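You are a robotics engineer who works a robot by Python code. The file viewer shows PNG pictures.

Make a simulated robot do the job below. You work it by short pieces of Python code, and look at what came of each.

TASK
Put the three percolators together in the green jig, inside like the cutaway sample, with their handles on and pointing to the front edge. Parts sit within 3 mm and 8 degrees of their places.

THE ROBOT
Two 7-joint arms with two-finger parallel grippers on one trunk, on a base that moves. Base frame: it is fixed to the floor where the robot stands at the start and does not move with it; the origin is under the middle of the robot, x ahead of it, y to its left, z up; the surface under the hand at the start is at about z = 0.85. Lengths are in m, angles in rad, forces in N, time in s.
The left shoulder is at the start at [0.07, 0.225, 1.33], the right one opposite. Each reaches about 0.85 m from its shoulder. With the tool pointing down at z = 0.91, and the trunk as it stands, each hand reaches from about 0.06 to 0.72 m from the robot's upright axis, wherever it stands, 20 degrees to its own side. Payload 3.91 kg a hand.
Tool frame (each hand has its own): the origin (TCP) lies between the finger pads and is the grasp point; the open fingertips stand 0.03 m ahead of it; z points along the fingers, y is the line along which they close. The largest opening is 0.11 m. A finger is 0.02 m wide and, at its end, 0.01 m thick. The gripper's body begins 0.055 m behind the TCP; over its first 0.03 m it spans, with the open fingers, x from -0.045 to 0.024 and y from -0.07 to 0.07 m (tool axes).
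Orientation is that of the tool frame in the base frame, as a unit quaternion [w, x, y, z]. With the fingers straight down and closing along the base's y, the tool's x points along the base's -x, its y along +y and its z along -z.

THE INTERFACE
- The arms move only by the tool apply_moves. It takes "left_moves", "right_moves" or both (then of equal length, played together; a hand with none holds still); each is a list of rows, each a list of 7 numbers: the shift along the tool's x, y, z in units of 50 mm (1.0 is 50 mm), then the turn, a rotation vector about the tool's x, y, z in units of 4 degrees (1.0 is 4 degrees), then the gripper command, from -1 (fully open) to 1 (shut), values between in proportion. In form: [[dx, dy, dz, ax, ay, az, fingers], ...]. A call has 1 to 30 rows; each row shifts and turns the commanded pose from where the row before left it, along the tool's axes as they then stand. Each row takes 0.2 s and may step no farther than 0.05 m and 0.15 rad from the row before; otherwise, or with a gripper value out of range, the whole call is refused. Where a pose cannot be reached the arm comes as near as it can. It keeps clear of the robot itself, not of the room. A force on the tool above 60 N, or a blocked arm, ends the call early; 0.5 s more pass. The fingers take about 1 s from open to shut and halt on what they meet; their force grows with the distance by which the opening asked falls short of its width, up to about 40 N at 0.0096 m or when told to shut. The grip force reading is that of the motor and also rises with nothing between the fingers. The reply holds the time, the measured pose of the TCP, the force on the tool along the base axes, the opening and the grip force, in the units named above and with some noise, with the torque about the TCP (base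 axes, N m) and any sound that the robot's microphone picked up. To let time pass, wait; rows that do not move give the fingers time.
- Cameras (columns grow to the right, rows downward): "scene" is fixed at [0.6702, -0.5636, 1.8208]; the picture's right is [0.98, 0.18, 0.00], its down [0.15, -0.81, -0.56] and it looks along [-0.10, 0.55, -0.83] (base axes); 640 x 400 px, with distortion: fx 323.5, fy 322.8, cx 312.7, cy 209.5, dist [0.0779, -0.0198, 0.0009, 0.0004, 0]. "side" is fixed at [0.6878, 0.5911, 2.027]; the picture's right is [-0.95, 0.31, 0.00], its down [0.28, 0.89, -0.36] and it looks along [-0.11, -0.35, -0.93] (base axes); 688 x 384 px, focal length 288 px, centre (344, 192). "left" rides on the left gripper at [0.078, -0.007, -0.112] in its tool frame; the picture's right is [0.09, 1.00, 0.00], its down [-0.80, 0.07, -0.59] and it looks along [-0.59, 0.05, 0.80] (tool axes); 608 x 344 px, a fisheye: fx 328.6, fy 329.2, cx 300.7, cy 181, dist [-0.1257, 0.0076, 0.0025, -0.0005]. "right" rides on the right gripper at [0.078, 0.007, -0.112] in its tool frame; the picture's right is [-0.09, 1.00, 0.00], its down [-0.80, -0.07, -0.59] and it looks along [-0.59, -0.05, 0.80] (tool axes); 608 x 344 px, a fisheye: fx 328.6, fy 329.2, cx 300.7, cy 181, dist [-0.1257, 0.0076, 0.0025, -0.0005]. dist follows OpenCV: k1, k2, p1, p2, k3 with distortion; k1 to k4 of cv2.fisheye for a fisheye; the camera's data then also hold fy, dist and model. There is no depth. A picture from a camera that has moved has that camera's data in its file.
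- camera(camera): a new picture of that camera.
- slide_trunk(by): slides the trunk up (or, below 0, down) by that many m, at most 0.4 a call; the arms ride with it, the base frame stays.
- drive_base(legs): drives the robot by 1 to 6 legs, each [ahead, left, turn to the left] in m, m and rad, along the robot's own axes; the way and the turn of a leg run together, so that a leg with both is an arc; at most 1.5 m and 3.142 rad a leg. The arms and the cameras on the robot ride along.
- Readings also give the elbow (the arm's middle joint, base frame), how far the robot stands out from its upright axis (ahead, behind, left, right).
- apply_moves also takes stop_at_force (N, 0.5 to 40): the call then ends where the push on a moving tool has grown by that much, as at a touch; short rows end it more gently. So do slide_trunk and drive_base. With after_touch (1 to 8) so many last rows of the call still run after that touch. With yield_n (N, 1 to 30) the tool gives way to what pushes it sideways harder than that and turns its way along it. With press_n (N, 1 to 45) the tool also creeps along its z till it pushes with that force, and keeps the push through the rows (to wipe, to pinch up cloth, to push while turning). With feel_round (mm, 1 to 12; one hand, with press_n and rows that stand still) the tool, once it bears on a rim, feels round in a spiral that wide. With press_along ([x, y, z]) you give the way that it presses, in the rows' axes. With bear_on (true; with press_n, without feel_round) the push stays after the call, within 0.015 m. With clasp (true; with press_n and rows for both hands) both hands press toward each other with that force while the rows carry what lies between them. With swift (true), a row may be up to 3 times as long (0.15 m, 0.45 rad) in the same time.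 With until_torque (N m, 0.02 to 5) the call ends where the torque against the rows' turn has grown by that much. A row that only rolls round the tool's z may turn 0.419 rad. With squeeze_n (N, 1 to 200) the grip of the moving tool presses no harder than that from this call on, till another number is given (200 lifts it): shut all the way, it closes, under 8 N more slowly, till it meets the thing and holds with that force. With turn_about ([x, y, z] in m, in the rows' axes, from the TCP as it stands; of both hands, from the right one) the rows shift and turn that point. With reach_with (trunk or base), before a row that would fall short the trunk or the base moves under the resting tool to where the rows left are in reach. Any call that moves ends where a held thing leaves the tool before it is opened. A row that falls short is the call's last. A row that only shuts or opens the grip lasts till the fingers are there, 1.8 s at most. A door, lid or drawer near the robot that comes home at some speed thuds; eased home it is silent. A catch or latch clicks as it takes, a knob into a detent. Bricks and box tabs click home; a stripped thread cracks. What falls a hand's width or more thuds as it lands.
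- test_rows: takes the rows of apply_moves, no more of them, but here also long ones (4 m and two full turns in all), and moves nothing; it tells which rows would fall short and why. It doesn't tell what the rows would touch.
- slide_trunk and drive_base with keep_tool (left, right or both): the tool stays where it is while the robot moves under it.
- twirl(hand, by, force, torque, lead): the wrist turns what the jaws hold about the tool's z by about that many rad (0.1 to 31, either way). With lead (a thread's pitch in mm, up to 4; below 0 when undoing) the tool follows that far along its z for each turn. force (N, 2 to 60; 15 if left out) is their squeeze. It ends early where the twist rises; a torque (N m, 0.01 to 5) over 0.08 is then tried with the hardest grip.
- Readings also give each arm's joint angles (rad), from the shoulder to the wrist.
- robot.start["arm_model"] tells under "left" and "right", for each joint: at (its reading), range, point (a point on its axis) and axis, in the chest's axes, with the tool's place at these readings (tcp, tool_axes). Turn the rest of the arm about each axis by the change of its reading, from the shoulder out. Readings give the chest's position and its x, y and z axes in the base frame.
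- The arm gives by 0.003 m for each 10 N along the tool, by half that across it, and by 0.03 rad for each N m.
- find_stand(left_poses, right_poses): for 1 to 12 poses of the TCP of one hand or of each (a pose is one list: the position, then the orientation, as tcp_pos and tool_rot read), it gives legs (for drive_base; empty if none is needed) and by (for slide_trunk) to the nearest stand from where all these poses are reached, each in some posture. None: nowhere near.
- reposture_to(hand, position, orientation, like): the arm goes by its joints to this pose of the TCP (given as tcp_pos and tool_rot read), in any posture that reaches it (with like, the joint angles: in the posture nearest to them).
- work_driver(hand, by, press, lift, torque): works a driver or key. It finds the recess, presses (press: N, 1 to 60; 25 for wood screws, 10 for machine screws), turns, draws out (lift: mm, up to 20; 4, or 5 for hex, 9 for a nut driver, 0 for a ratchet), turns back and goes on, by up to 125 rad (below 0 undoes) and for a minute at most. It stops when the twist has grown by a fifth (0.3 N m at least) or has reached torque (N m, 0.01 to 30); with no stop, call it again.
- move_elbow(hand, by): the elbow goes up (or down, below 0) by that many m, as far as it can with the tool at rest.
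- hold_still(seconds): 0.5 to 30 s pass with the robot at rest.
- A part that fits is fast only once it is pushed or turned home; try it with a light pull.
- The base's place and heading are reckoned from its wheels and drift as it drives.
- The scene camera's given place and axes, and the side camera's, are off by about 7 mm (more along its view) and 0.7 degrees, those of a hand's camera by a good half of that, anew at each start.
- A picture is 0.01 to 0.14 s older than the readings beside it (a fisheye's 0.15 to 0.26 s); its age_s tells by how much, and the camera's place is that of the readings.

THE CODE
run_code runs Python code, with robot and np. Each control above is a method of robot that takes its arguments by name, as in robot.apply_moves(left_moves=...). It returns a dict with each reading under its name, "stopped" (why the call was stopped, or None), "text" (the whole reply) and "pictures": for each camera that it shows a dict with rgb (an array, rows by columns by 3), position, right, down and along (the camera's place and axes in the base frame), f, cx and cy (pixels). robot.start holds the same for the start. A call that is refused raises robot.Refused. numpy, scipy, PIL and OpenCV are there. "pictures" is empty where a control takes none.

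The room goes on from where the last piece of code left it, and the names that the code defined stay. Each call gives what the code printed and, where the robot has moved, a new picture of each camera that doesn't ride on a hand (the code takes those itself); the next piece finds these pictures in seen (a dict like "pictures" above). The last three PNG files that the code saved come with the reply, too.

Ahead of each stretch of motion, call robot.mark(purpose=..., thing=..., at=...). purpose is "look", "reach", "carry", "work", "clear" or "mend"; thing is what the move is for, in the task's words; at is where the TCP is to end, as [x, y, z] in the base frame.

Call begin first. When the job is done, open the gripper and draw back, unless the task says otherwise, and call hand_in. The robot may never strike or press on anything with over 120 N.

Request:
begin()

```text
The code runs in /workdir/runs/start0.
clock: 0.0
left_tcp_pos: [0.5474, 0.2451, 1.1956]
left_tool_rot: [0.0, -0.001, 1.0, 0.0]
left_ft_force: [0.1, 0.3, -0.3]
left_moment: [0.01, 0.01, -0.02]
left_finger_gap: 0.1101
left_grasp_force: 0.0
left_joint angles: [2.19, 0.609, -2.128, 1.452, -1.463, 0.51, 2.3]
left_elbow: [0.2838, 0.3829, 1.469]
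right_tcp_pos: [0.5178, -0.2276, 1.2125]
right_tool_rot: [0.0, -0.001, 1.0, 0.0]
right_ft_force: [0.7, -0.7, 0.1]
right_moment: [-0.01, -0.01, 0.0]
right_finger_gap: 0.1102
right_grasp_force: 0.0
right_joint angles: [2.278, 0.639, -2.128, 1.604, -1.463, 0.543, 2.409]
right_elbow: [0.2685, -0.3915, 1.4848]
trunk travel left (down, up): [-0.825, 0.115]
robot x, y, heading: [-0.0005, 0.0036, 0.0]
stands out: [0.601, 0.265, 0.464, 0.47]
chest position: [0.0055, -0.0003, 1.3302]
chest axes: [[1.0, 0.0, -0.0046], [0.0, 1.0, 0.0], [0.0046, 0.0, 1.0]]
at 0 s; pictures: scene, side
```

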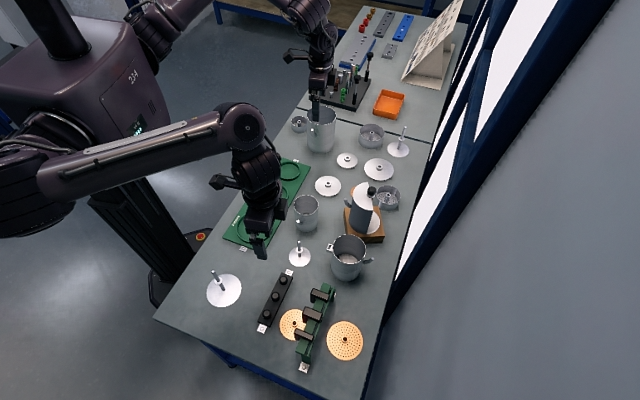

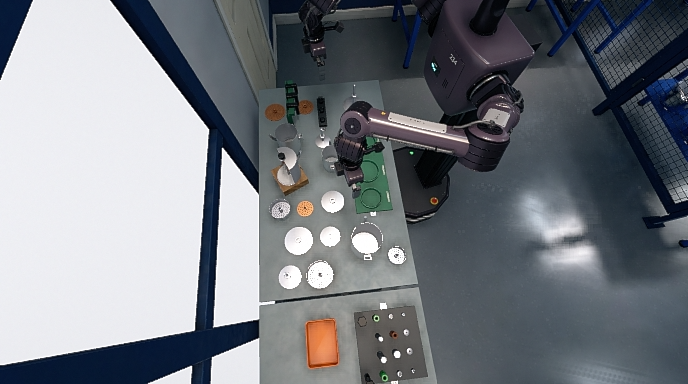

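```python
from PIL import Image
import cv2, os
print(os.getcwd())
print(robot.start.keys())
P={}
for c in ['scene','side','left','right']:
    r=robot.camera(camera=c)
    p=r['pictures'][c]; P[c]=p
    print(c,{k:v for k,v in p.items() if k!='rgb'})
def save(img,name,box=None,s=3):
    im=Image.fromarray(img)
    if box: im=im.crop(box)
    im=im.resize((int(im.width*s),int(im.height*s)),Image.LANCZOS); im.save(name)
save(P['scene']['rgb'],'a.png',(180,80,440,390),4)
save(P['left']['rgb'],'b.png',None,2.5)
save(P['right']['rgb'],'c.png',None,2.5)
print(robot.start['arm_model'])
```

```text
/workdir/runs/start0
dict_keys(['stopped', 'text', 'clock', 'left_tcp_pos', 'left_tool_rot', 'left_ft_force', 'left_moment', 'left_finger_gap', 'left_grasp_force', 'left_joint angles', 'left_elbow', 'right_tcp_pos', 'right_tool_rot', 'right_ft_force', 'right_moment', 'right_finger_gap', 'right_grasp_force', 'right_joint angles', 'right_elbow', 'trunk travel left (down, up)', 'robot x, y, heading', 'stands out', 'chest position', 'chest axes', 'pictures', 'arm_model'])
scene {'position': array([ 0.6702, -0.5636,  1.8208]), 'right': array([0.9832, 0.1825, 0.    ]), 'down': array([ 0.1511, -0.8139, -0.561 ]), 'along': array([-0.1024,  0.5516, -0.8278]), 'f': 323.5, 'cx': 312.7, 'cy': 209.5, 'fy': 322.8, 'dist': array([ 0.0779, -0.0198,  0.0009,  0.0004,  0.    ]), 'model': 'radial', 'age_s': 0.055}
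side {'position': array([0.6878, 0.5911, 2.027 ]), 'right': array([-0.9522,  0.3053,  0.    ]), 'down': array([ 0.2843,  0.8866, -0.3649]), 'along': array([-0.1114, -0.3475, -0.931 ]), 'f': 287.7, 'cx': 344.0, 'cy': 192.0, 'age_s': 0.055}
left {'position': array([0.4679, 0.2394, 1.3077]), 'right': array([-8.670e-02,  9.962e-01, -5.000e-04]), 'down': array([0.8014, 0.0699, 0.594 ]), 'along': array([ 0.5918,  0.0511, -0.8044]), 'f': 328.6, 'cx': 300.7, 'cy': 181.0, 'fy': 329.2, 'dist': array([-0.1257,  0.0076,  0.0025, -0.0005]), 'model': 'fisheye', 'age_s': 0.182}
right {'position': array([ 0.4395, -0.22  ,  1.3242]), 'right': array([ 8.93e-02,  9.96e-01, -2.00e-04]), 'down': array([ 0.8014, -0.0717,  0.5937]), 'along': array([ 0.5913, -0.0532, -0.8046]), 'f': 328.6, 'cx': 300.7, 'cy': 181.0, 'fy': 329.2, 'dist': array([-0.1257,  0.0076,  0.0025, -0.0005]), 'model': 'fisheye', 'age_s': 0.184}
{'left': {'at': [2.19091, 0.60947, -2.12756, 1.45246, -1.46241, 0.50946, 2.30087], 'range': [[-1.15192, 2.96706], [-0.40143, 2.56563], [-2.56563, 2.56563], [0.03491, 2.51327], [-1.46608, 1.46608], [-2.00713, 2.00713], [-3.00197, 3.00197]], 'point': [[0.0639, 0.155, 0.0005], [0.0639, 0.225, 0.0005], [0.1237, 0.2765, 0.0437], [0.2775, 0.3827, 0.1415], [0.5104, 0.218, 0.1267], [0.5354, 0.2453, 0.0614], [0.536, 0.2452, 0.0064]], 'axis': [[0.0, -1.0, 0.0], [-0.5849, 0.0, 0.8111], [-0.6651, -0.5724, -0.4797], [0.2513, 0.4333, -0.8655], [-0.5774, -0.6506, -0.4933], [-0.7451, 0.6669, -0.0075], [-0.0099, 0.0001, 1.0]], 'slides': [False, False, False, False, False, False, False], 'tcp': [0.5373, 0.2452, -0.1286], 'tool_axes': [[-1.0, -0.0001, -0.0099], [-0.0001, 1.0, -0.0001], [0.0099, -0.0001, -1.0]]}, 'right': {'at': [2.278, 0.63897, -2.12668, 1.60448, -1.46276, 0.54245, 2.40855], 'range': [[-1.15192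, 2.96706], [-0.40143, 2.56563], [-2.56563, 2.56563], [0.03491, 2.51327], [-1.46608, 1.46608], [-2.00713, 2.00713], [-3.00197, 3.00197]], 'point': [[0.0639, -0.155, 0.0005], [0.0639, -0.225, 0.0005], [0.1186, -0.2787, 0.0477], [0.2608, -0.3903, 0.1564], [0.475, -0.2018, 0.1422], [0.5043, -0.2278, 0.0782], [0.5048, -0.2278, 0.0232]], 'axis': [[0.0, -1.0, 0.0], [0.6532, 0.0, -0.7572], [0.6078, -0.5964, 0.5243], [-0.3165, 0.4236, 0.8488], [0.632, -0.573, 0.5217], [0.6691, 0.7431, 0.0056], [0.0085, 0.0, -1.0]], 'slides': [False, False, False, False, False, False, False], 'tcp': [0.506, -0.2278, -0.1118], 'tool_axes': [[-1.0, 0.0, -0.0085], [0.0, 1.0, 0.0], [0.0085, 0.0, -1.0]]}}
at 0 s; pictures: a.png, b.png, c.png
```

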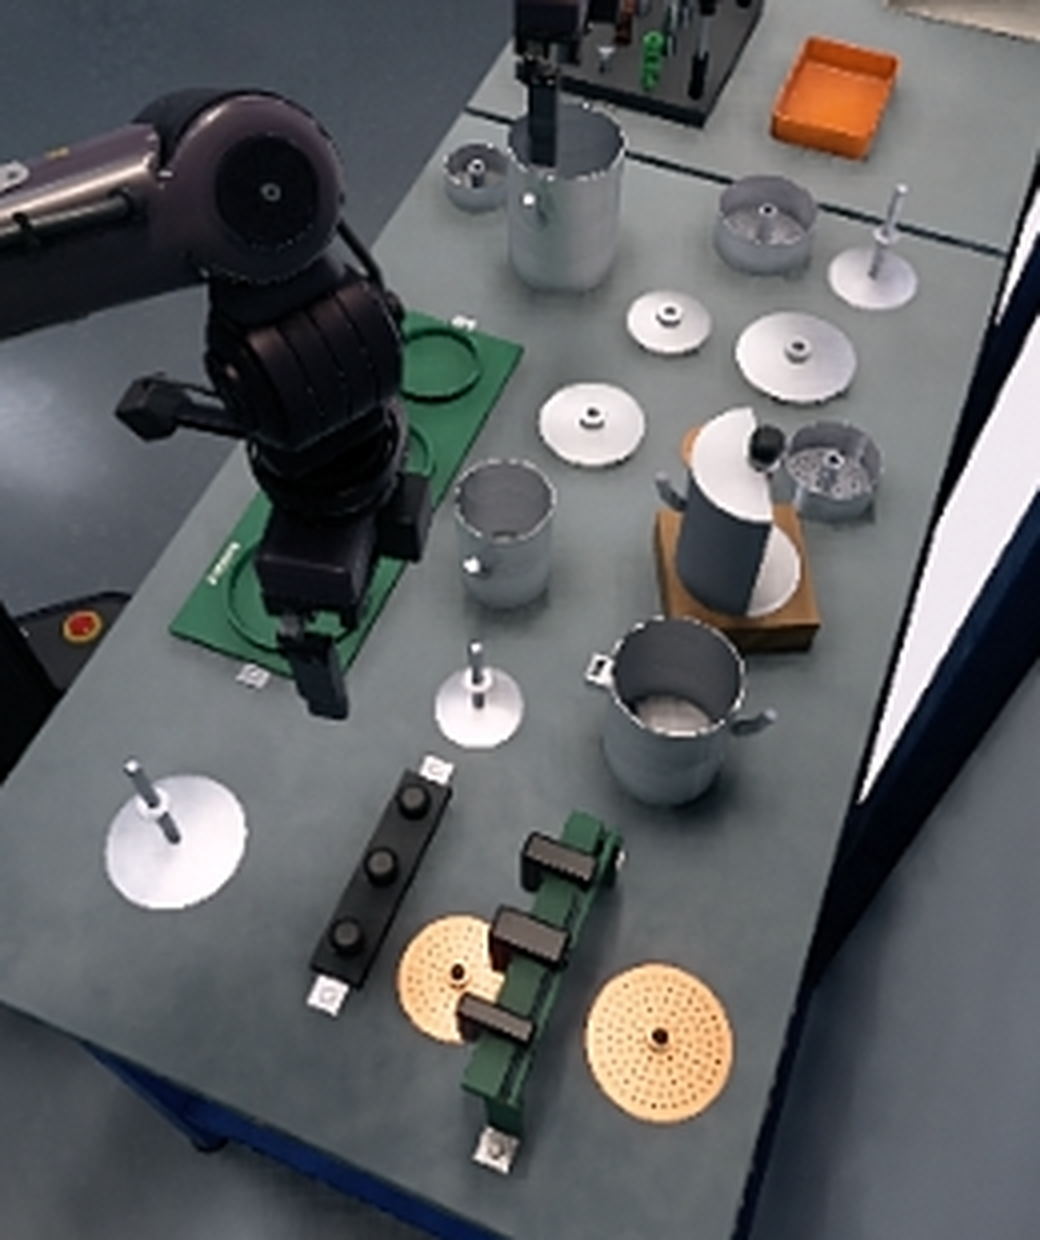

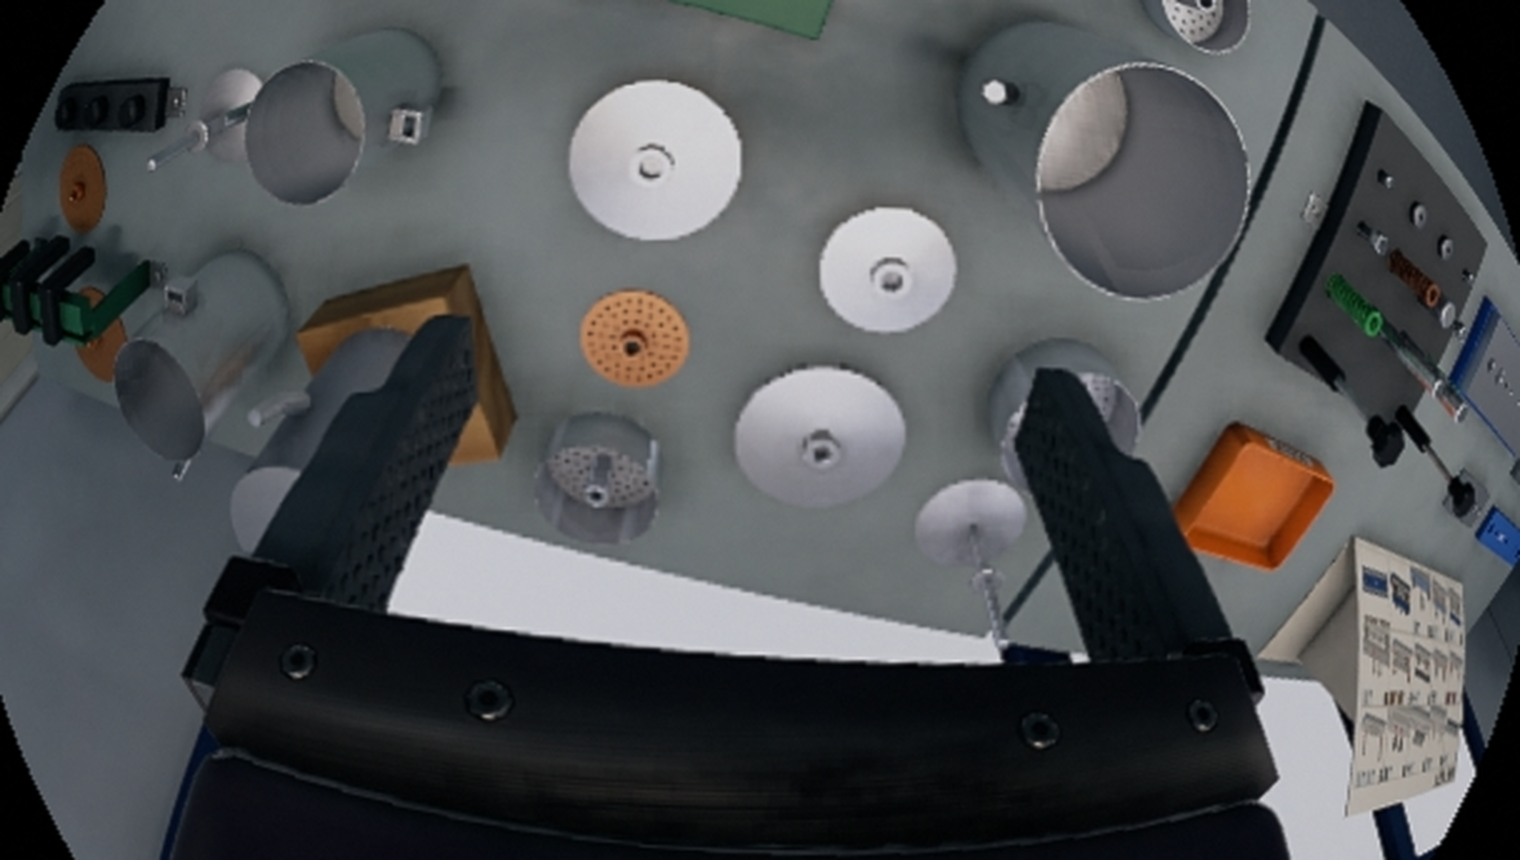

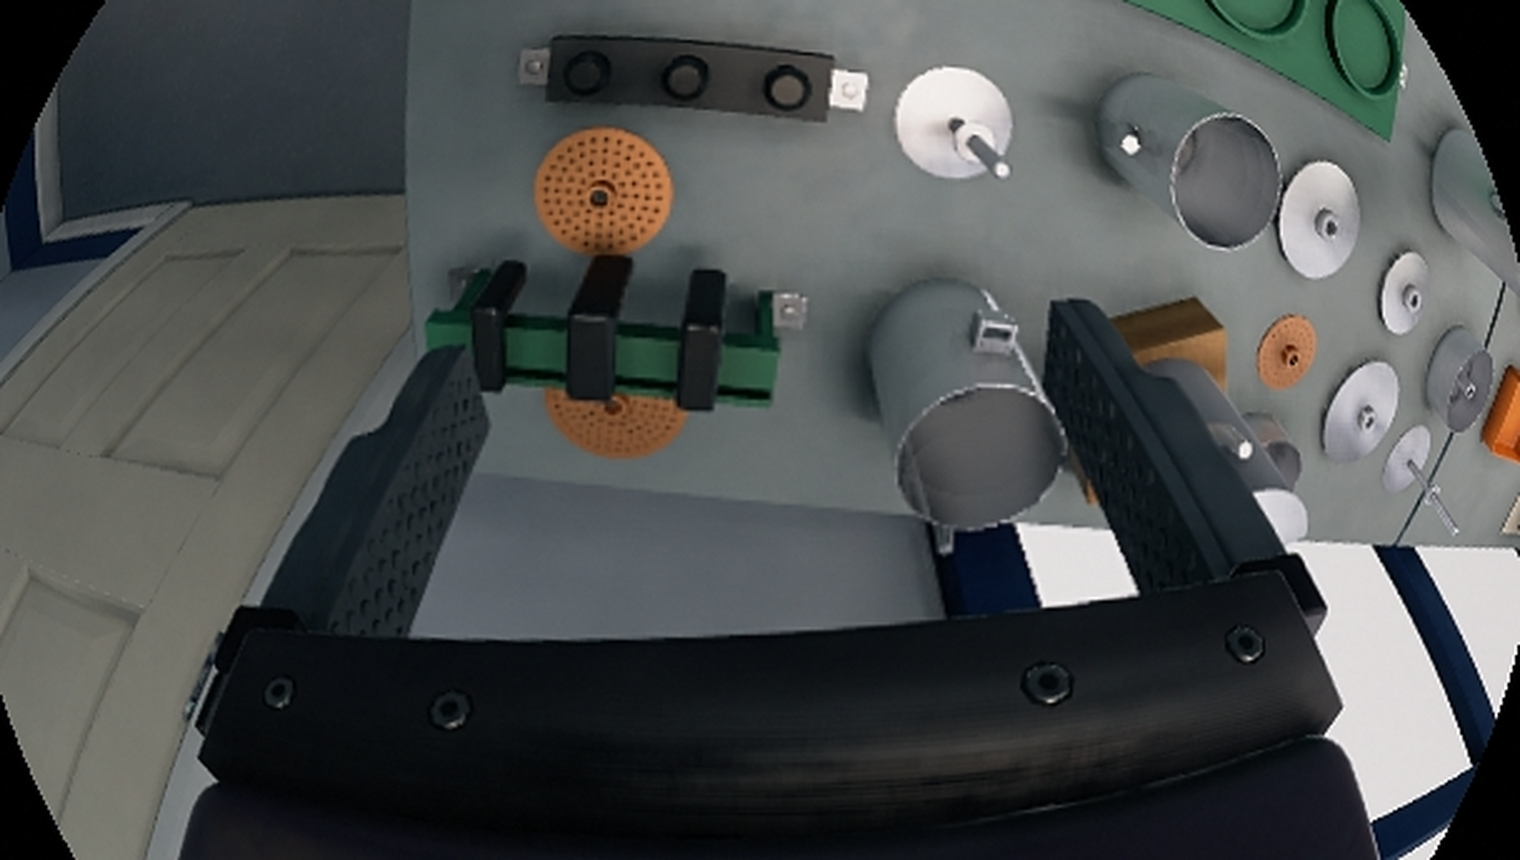

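```python
def grab(c,n=1):
    ims=[]
    for i in range(n):
        r=robot.camera(camera=c); p=r['pictures'][c]; ims.append(p['rgb'].astype(np.float32))
    p=dict(p); p['rgb']=np.clip(np.mean(ims,0)+0.5,0,255).astype(np.uint8)
    p['cam']=c
    return p
for c in ['scene','side','left','right']:
    P[c]=grab(c,8)
P0=dict(P)
print(r['clock'] if 'clock' in r else r.keys())
save(P['side']['rgb'],'a.png',(250,70,430,310),5.5)
save(P['side']['rgb'],'b.png',(260,115,350,225),12)
save(P['scene']['rgb'],'c.png',(310,165,410,295),10)
```

```text
dict_keys(['stopped', 'text', 'taken', 'pictures'])
at 0 s; pictures: a.png, b.png, c.png
```

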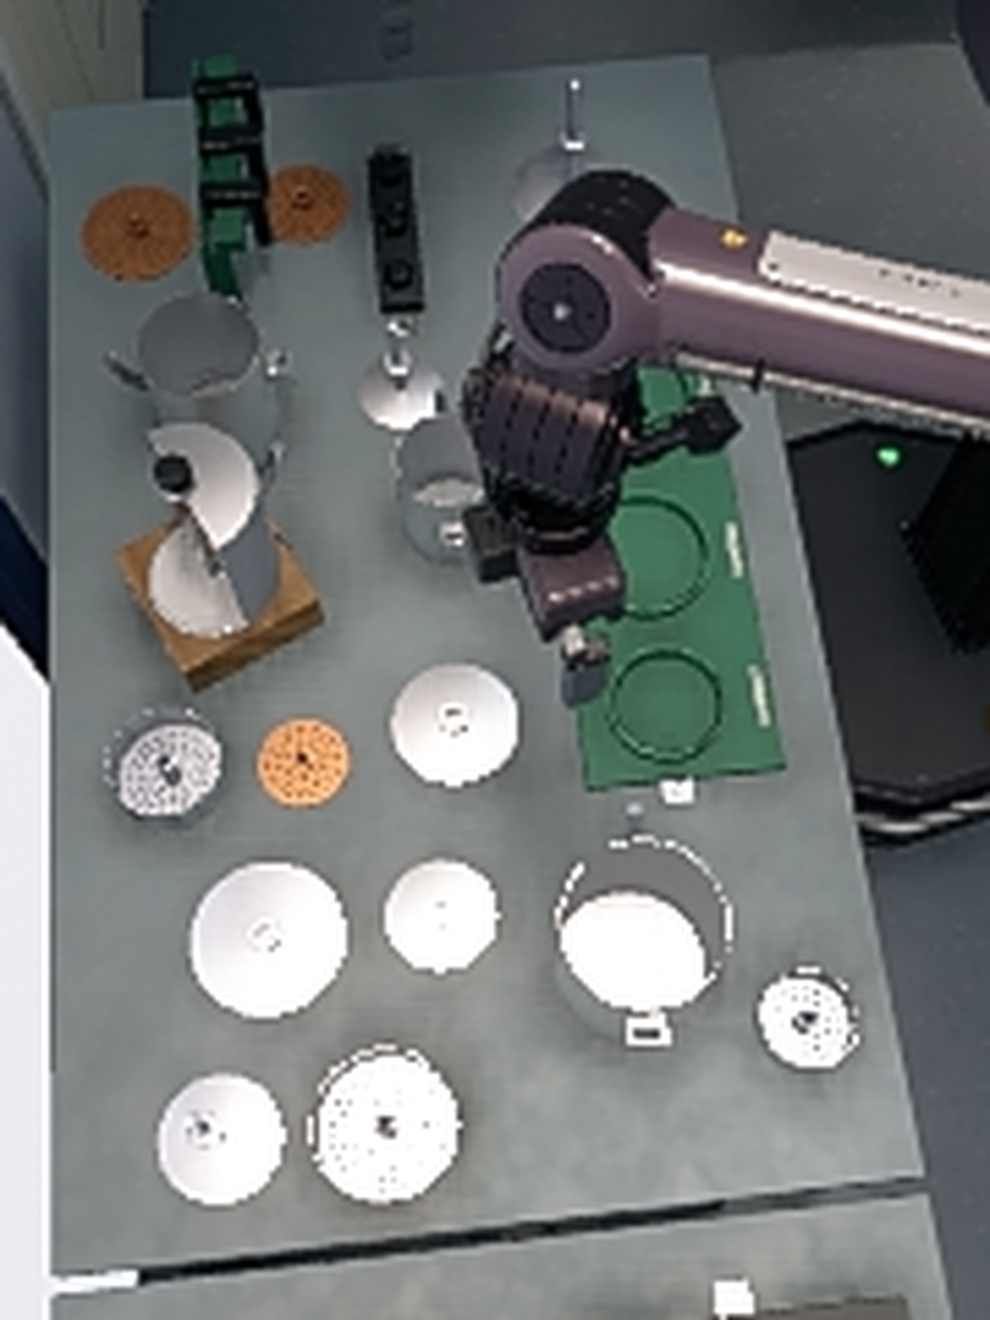

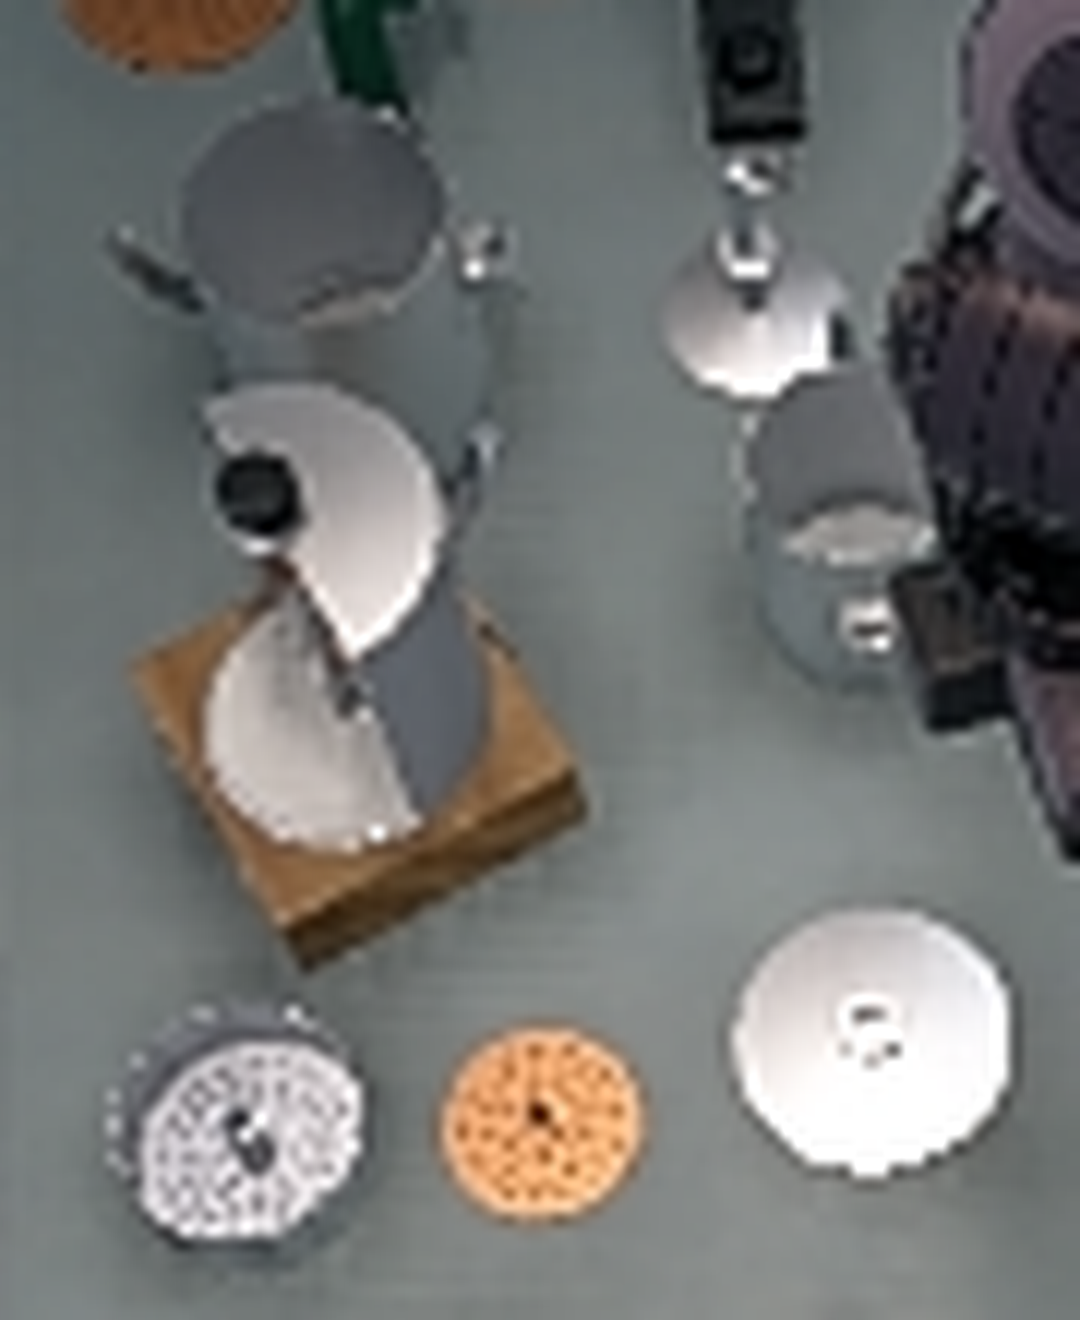

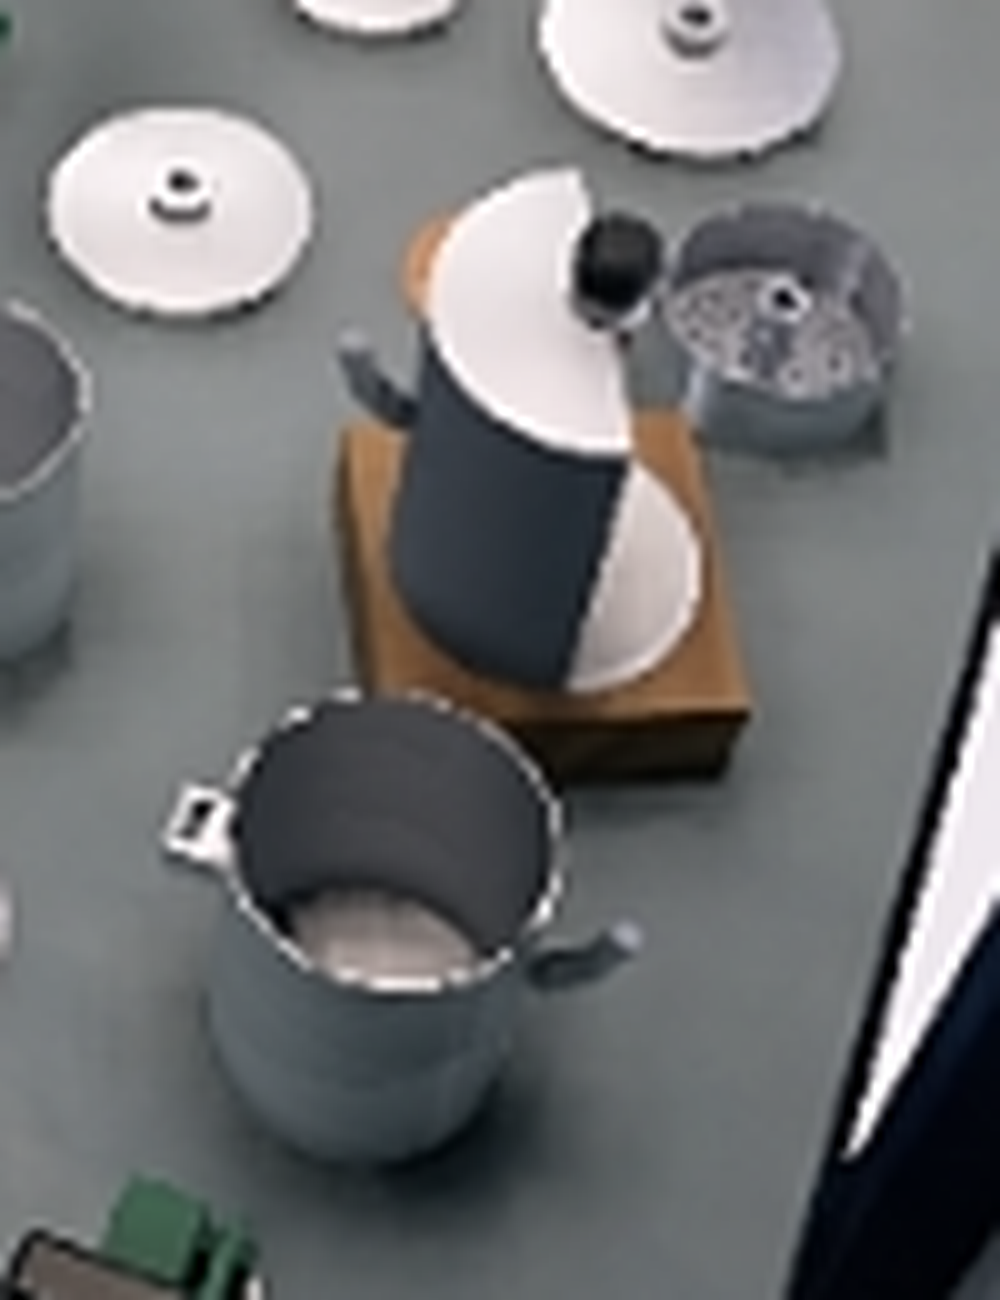

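```python
lib = r'''
import numpy as np, cv2
from PIL import Image, ImageDraw
from scipy.spatial.transform import Rotation as Rot
from scipy.optimize import least_squares
def camR(p):
    R=np.array([p['right'],p['down'],p['along']],float)
    u,s,vt=np.linalg.svd(R); return u@vt
def proj(p,X):
    X=np.asarray(X,float); sh=X.shape[:-1]; X=X.reshape(-1,3)
    Y=(X-np.asarray(p['position']))@camR(p).T
    f=p['f']; fy=p.get('fy',f); m=p.get('model',None)
    if m=='fisheye':
        r=np.hypot(Y[:,0],Y[:,1]); th=np.arctan2(r,Y[:,2]); k=p['dist']
        td=th*(1+k[0]*th**2+k[1]*th**4+k[2]*th**6+k[3]*th**8)
        td=np.where(th>1.6,10,td)
        s=td/np.maximum(r,1e-12); x=Y[:,0]*s; y=Y[:,1]*s
    else:
        x=Y[:,0]/Y[:,2]; y=Y[:,1]/Y[:,2]
        if m=='radial':
            k1,k2,p1,p2,k3=p['dist']; r2=x*x+y*y; g=1+k1*r2+k2*r2*r2+k3*r2**3
            x,y=x*g+2*p1*x*y+p2*(r2+2*x*x), y*g+p1*(r2+2*y*y)+2*p2*x*y
    return np.stack([x*f+p['cx'],y*fy+p['cy']],-1).reshape(sh+(2,))
def ray(p,uv):
    uv=np.asarray(uv,float); sh=uv.shape[:-1]; uv=uv.reshape(-1,2)
    f=p['f']; fy=p.get('fy',f); m=p.get('model',None)
    x=(uv[:,0]-p['cx'])/f; y=(uv[:,1]-p['cy'])/fy
    if m=='fisheye':
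        td=np.hypot(x,y); th=td.copy(); k=p['dist']
        for i in range(20):
            g=th*(1+k[0]*th**2+k[1]*th**4+k[2]*th**6+k[3]*th**8)-td
            dg=1+3*k[0]*th**2+5*k[1]*th**4+7*k[2]*th**6+9*k[3]*th**8
            th=th-g/np.maximum(dg,0.1)
        s=np.sin(th)/np.maximum(td,1e-12); d=np.stack([x*s,y*s,np.cos(th)],-1)
    else:
        if m=='radial':
            k1,k2,p1,p2,k3=p['dist']; x0,y0=x.copy(),y.copy()
            for i in range(30):
                r2=x*x+y*y; g=1+k1*r2+k2*r2*r2+k3*r2**3
                x,y=(x0-2*p1*x*y-p2*(r2+2*x*x))/g,(y0-p1*(r2+2*y*y)-2*p2*x*y)/g
        d=np.stack([x,y,np.ones_like(x)],-1); d/=np.linalg.norm(d,axis=1)[:,None]
    return (d@camR(p)).reshape(sh+(3,))
def onz(p,uv,z):
    d=ray(p,uv); o=np.asarray(p['position']); t=(z-o[2])/d[...,2]
    return o+d*t[...,None]
def tri(obs):
    A=np.zeros((3,3)); b=np.zeros(3)
    for p,uv in obs:
        d=ray(p,uv); M=np.eye(3)-np.outer(d,d); A+=M; b+=M@np.asarray(p['position'])
    X=np.linalg.solve(A,b)
    return X,[np.round(proj(p,X)-uv,1) for p,uv in obs]
def ortho(p,z,x0,x1,y0,y1,res=0.001,grid=0.05):
    # picture: up = +x, left = +y
    xs=np.arange(x1,x0,-res); ys=np.arange(y1,y0,-res)
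    Y,X=np.meshgrid(ys,xs); W=np.stack([X,Y,np.full_like(X,z)],-1)
    uv=proj(p,W).astype(np.float32)
    im=cv2.remap(p['rgb'],uv[...,0],uv[...,1],cv2.INTER_CUBIC)
    if grid:
        im=im.copy()
        for gx in np.arange(np.ceil(x0/grid)*grid,x1,grid):
            r=int(round((x1-gx)/res)); cv2.putText(im,'%.3g'%gx,(0,r),0,0.4,(255,255,0),1)
            for gy in np.arange(np.ceil(y0/grid)*grid,y1,grid):
                c=int(round((y1-gy)/res)); cv2.drawMarker(im,(c,r),(255,0,0),0,7,1)
        for gy in np.arange(np.ceil(y0/grid)*grid,y1,grid):
            c=int(round((y1-gy)/res)); cv2.putText(im,'%.3g'%round(gy,4),(c-10,12),0,0.4,(255,255,0),1)
    return im
def zoom(p,box,s=6,ticks=10,gamma=1.0,polys=(),pts=()):
    x0,y0,x1,y1=box; img=p['rgb'] if isinstance(p,dict) else p
    if gamma!=1: img=(255*(img/255.)**gamma).astype(np.uint8)
    M=np.array([[s,0,-x0*s],[0,s,-y0*s]],float)
    im=cv2.warpAffine(img,M,(int((x1-x0)*s),int((y1-y0)*s)),flags=cv2.INTER_CUBIC)
    if ticks:
        for u in range(int(np.ceil(x0/ticks)*ticks),int(x1),ticks):
            c=int((u-x0)*s); cv2.line(im,(c,0),(c,8),(255,255,0),1); cv2.putText(im,str(u),(c-12,20),0,0.38,(255,255,0),1)
        for v in range(int(np.ceil(y0/ticks)*ticks),int(y1),ticks):
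            c=int((v-y0)*s); cv2.line(im,(0,c),(8,c),(255,255,0),1); cv2.putText(im,str(v),(10,c+4),0,0.38,(255,255,0),1)
    cols=[(255,0,0),(0,255,0),(0,200,255),(255,0,255),(255,255,0)]
    for i,W in enumerate(polys):
        uv=(proj(p,W)-[x0,y0])*s
        cv2.polylines(im,[np.round(uv*16).astype(np.int32)],False,cols[i%5],1,cv2.LINE_AA,4)
    for i,W in enumerate(pts):
        uv=((proj(p,W) if len(W)==3 else np.array(W))-[x0,y0])*s
        cv2.drawMarker(im,(int(round(uv[0])),int(round(uv[1]))),cols[i%5],0,9,1)
    return im
def circ(c,r,n=73):
    a=np.linspace(0,2*np.pi,n); return np.asarray(c)+r*np.stack([np.cos(a),np.sin(a),0*a],-1)
def put(im,name): Image.fromarray(im).save(name)
def q2R(q): return Rot.from_quat([q[1],q[2],q[3],q[0]]).as_matrix()
def R2q(R):
    q=Rot.from_matrix(R).as_quat(); return [q[3],q[0],q[1],q[2]]
'''
open('lib.py','w').write(lib); exec(lib)
put(ortho(P['scene'],0.85,0.2,0.95,-0.55,0.6,0.0008),'a.png')
put(ortho(P['side'],0.85,0.2,0.95,-0.55,0.6,0.0008),'b.png')
a=ortho(P['left'],0.85,0.2,0.95,-0.55,0.6,0.0008); b=ortho(P['right'],0.85,0.2,0.95,-0.55,0.6,0.0008)
a[:,750:]=b[:,750:]
put(a,'c.png')
```

```text
at 0 s; pictures: a.png, b.png, c.png
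```

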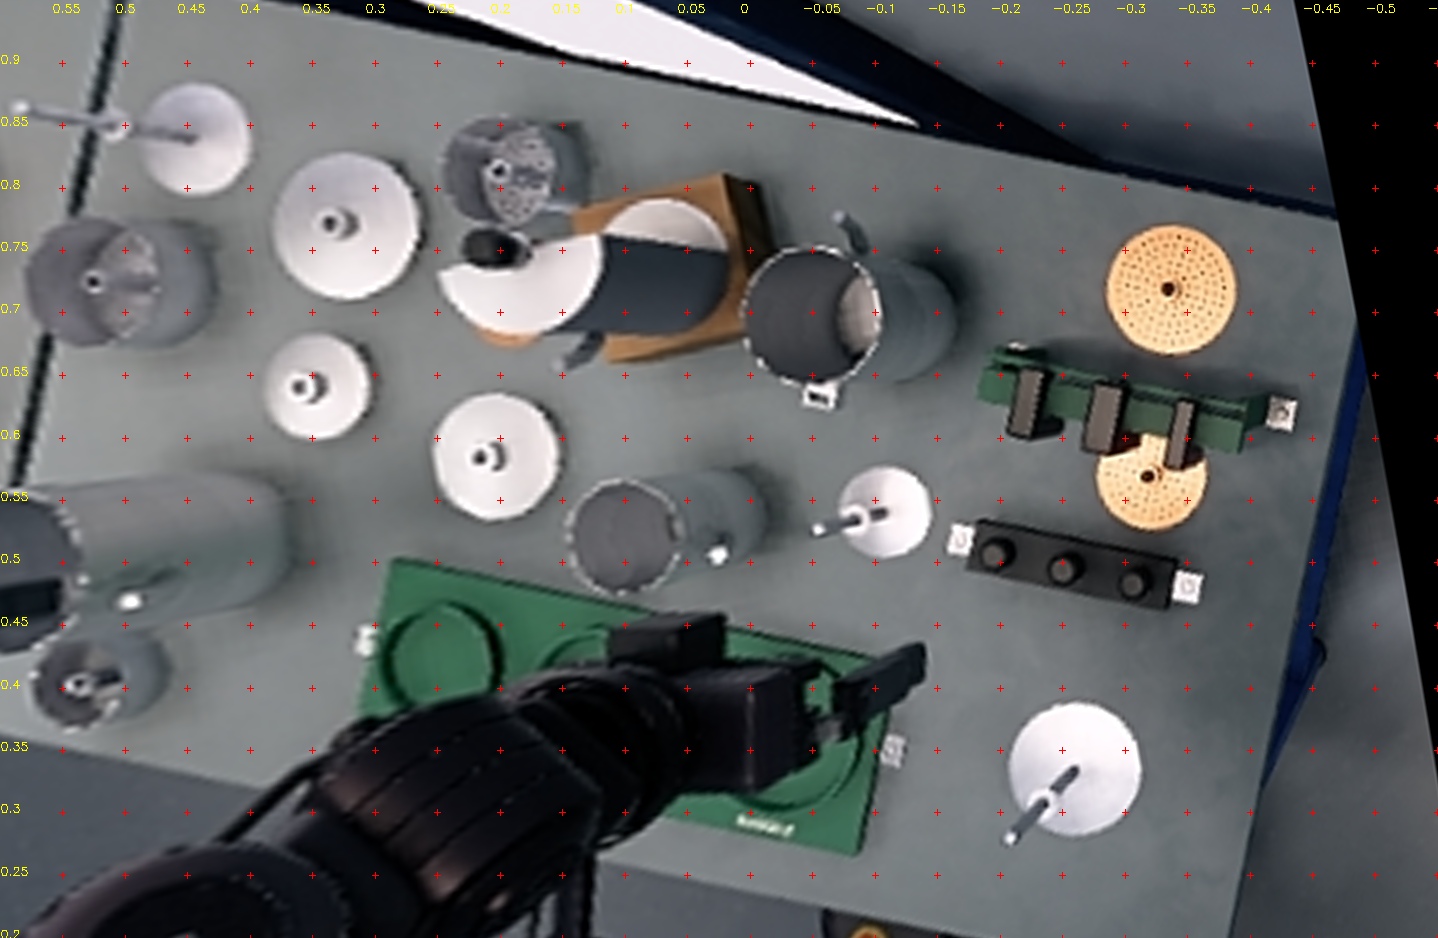

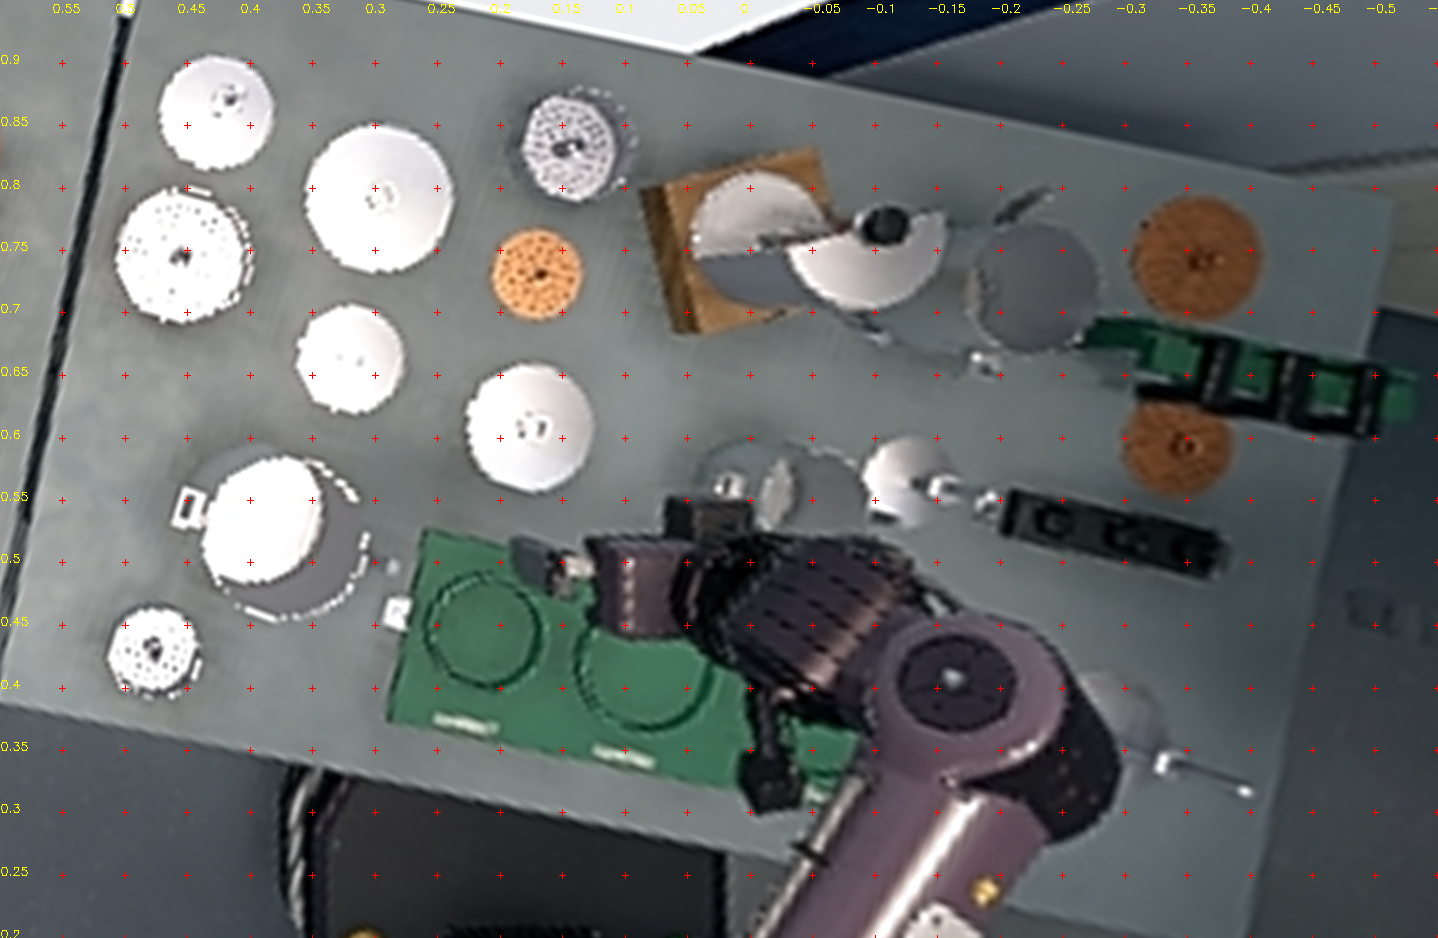

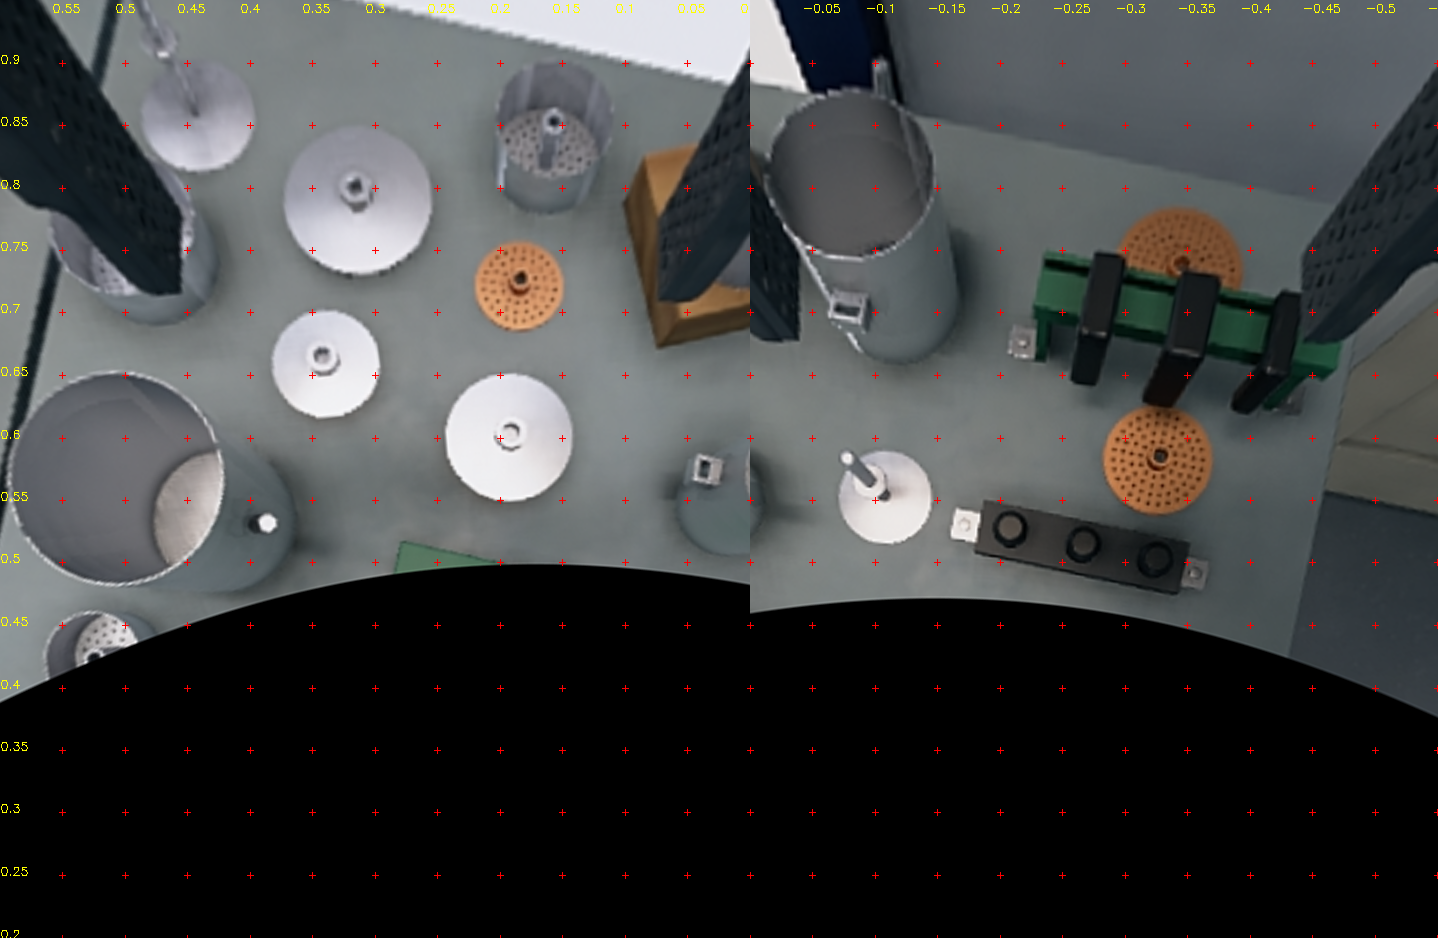

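```python
put(zoom(P['scene'],(0,100,380,400),3.5,20,0.55),'a.png')
put(zoom(P['side'],(340,0,600,300),4,20,0.55),'b.png')
for i in range(4):
    r=robot.camera(camera='left'); p=r['pictures']['left']; print(p['position'],p['right'],p['along'],p['age_s'])
print(r['text'],r['taken'])
def down(yaw):  # yaw=0: tool x -> -x base, y -> +y
    return Rot.from_euler('z',yaw,degrees=True).as_matrix()@np.diag([-1.,1,-1])
q=R2q(down(0))
for pos in [(0.855,0.44,0.97),(0.825,0.16,0.89),(0.785,0.31,0.88),(0.74,0.47,0.9)]:
    print(pos,robot.find_stand(left_poses=[list(pos)+list(q)])['text'])
print(robot.find_stand(right_poses=[[0.73,-0.34,0.885]+list(q)])['text'])
print(robot.find_stand(left_poses=[[0.855,0.44,0.97]+list(q),[0.825,0.16,0.89]+list(q),[0.43,0.23,1.1]+list(q)],right_poses=[[0.73,-0.34,0.885]+list(q),[0.375,-0.04,1.15]+list(q)]))
```

```text
[0.4679 0.2394 1.3077] [-8.670e-02  9.962e-01 -5.000e-04] [ 0.5918  0.0511 -0.8044] 0.182
[0.4679 0.2394 1.3077] [-8.670e-02  9.962e-01 -5.000e-04] [ 0.5918  0.0511 -0.8044] 0.182
[0.4679 0.2394 1.3077] [-8.670e-02  9.962e-01 -5.000e-04] [ 0.5918  0.0511 -0.8044] 0.182
[0.4679 0.2394 1.3077] [-8.670e-02  9.962e-01 -5.000e-04] [ 0.5918  0.0511 -0.8044] 0.182
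taken 
(0.855, 0.44, 0.97) legs: [[0.3, 0.15, 0.0]]
by: 0.0
(0.825, 0.16, 0.89) legs: [[0.225, 0.0, 0.0], [0.0, 0.0, -0.262]]
by: -0.1
(0.785, 0.31, 0.88) legs: [[0.225, 0.0, 0.0]]
by: -0.1
(0.74, 0.47, 0.9) legs: [[0.225, 0.15, 0.0]]
by: 0.0
legs: [[0.225, 0.0, 0.0]]
by: 0.0
{'stopped': None, 'text': 'legs: [[0.15, 0.15, 0.0], [0.0, 0.0, -0.262]]\nby: -0.2', 'legs': [[0.15, 0.15, 0.0], [0.0, 0.0, -0.262]], 'by': -0.2, 'pictures': {}}
at 0 s; pictures: scene, side, a.png, b.png
```

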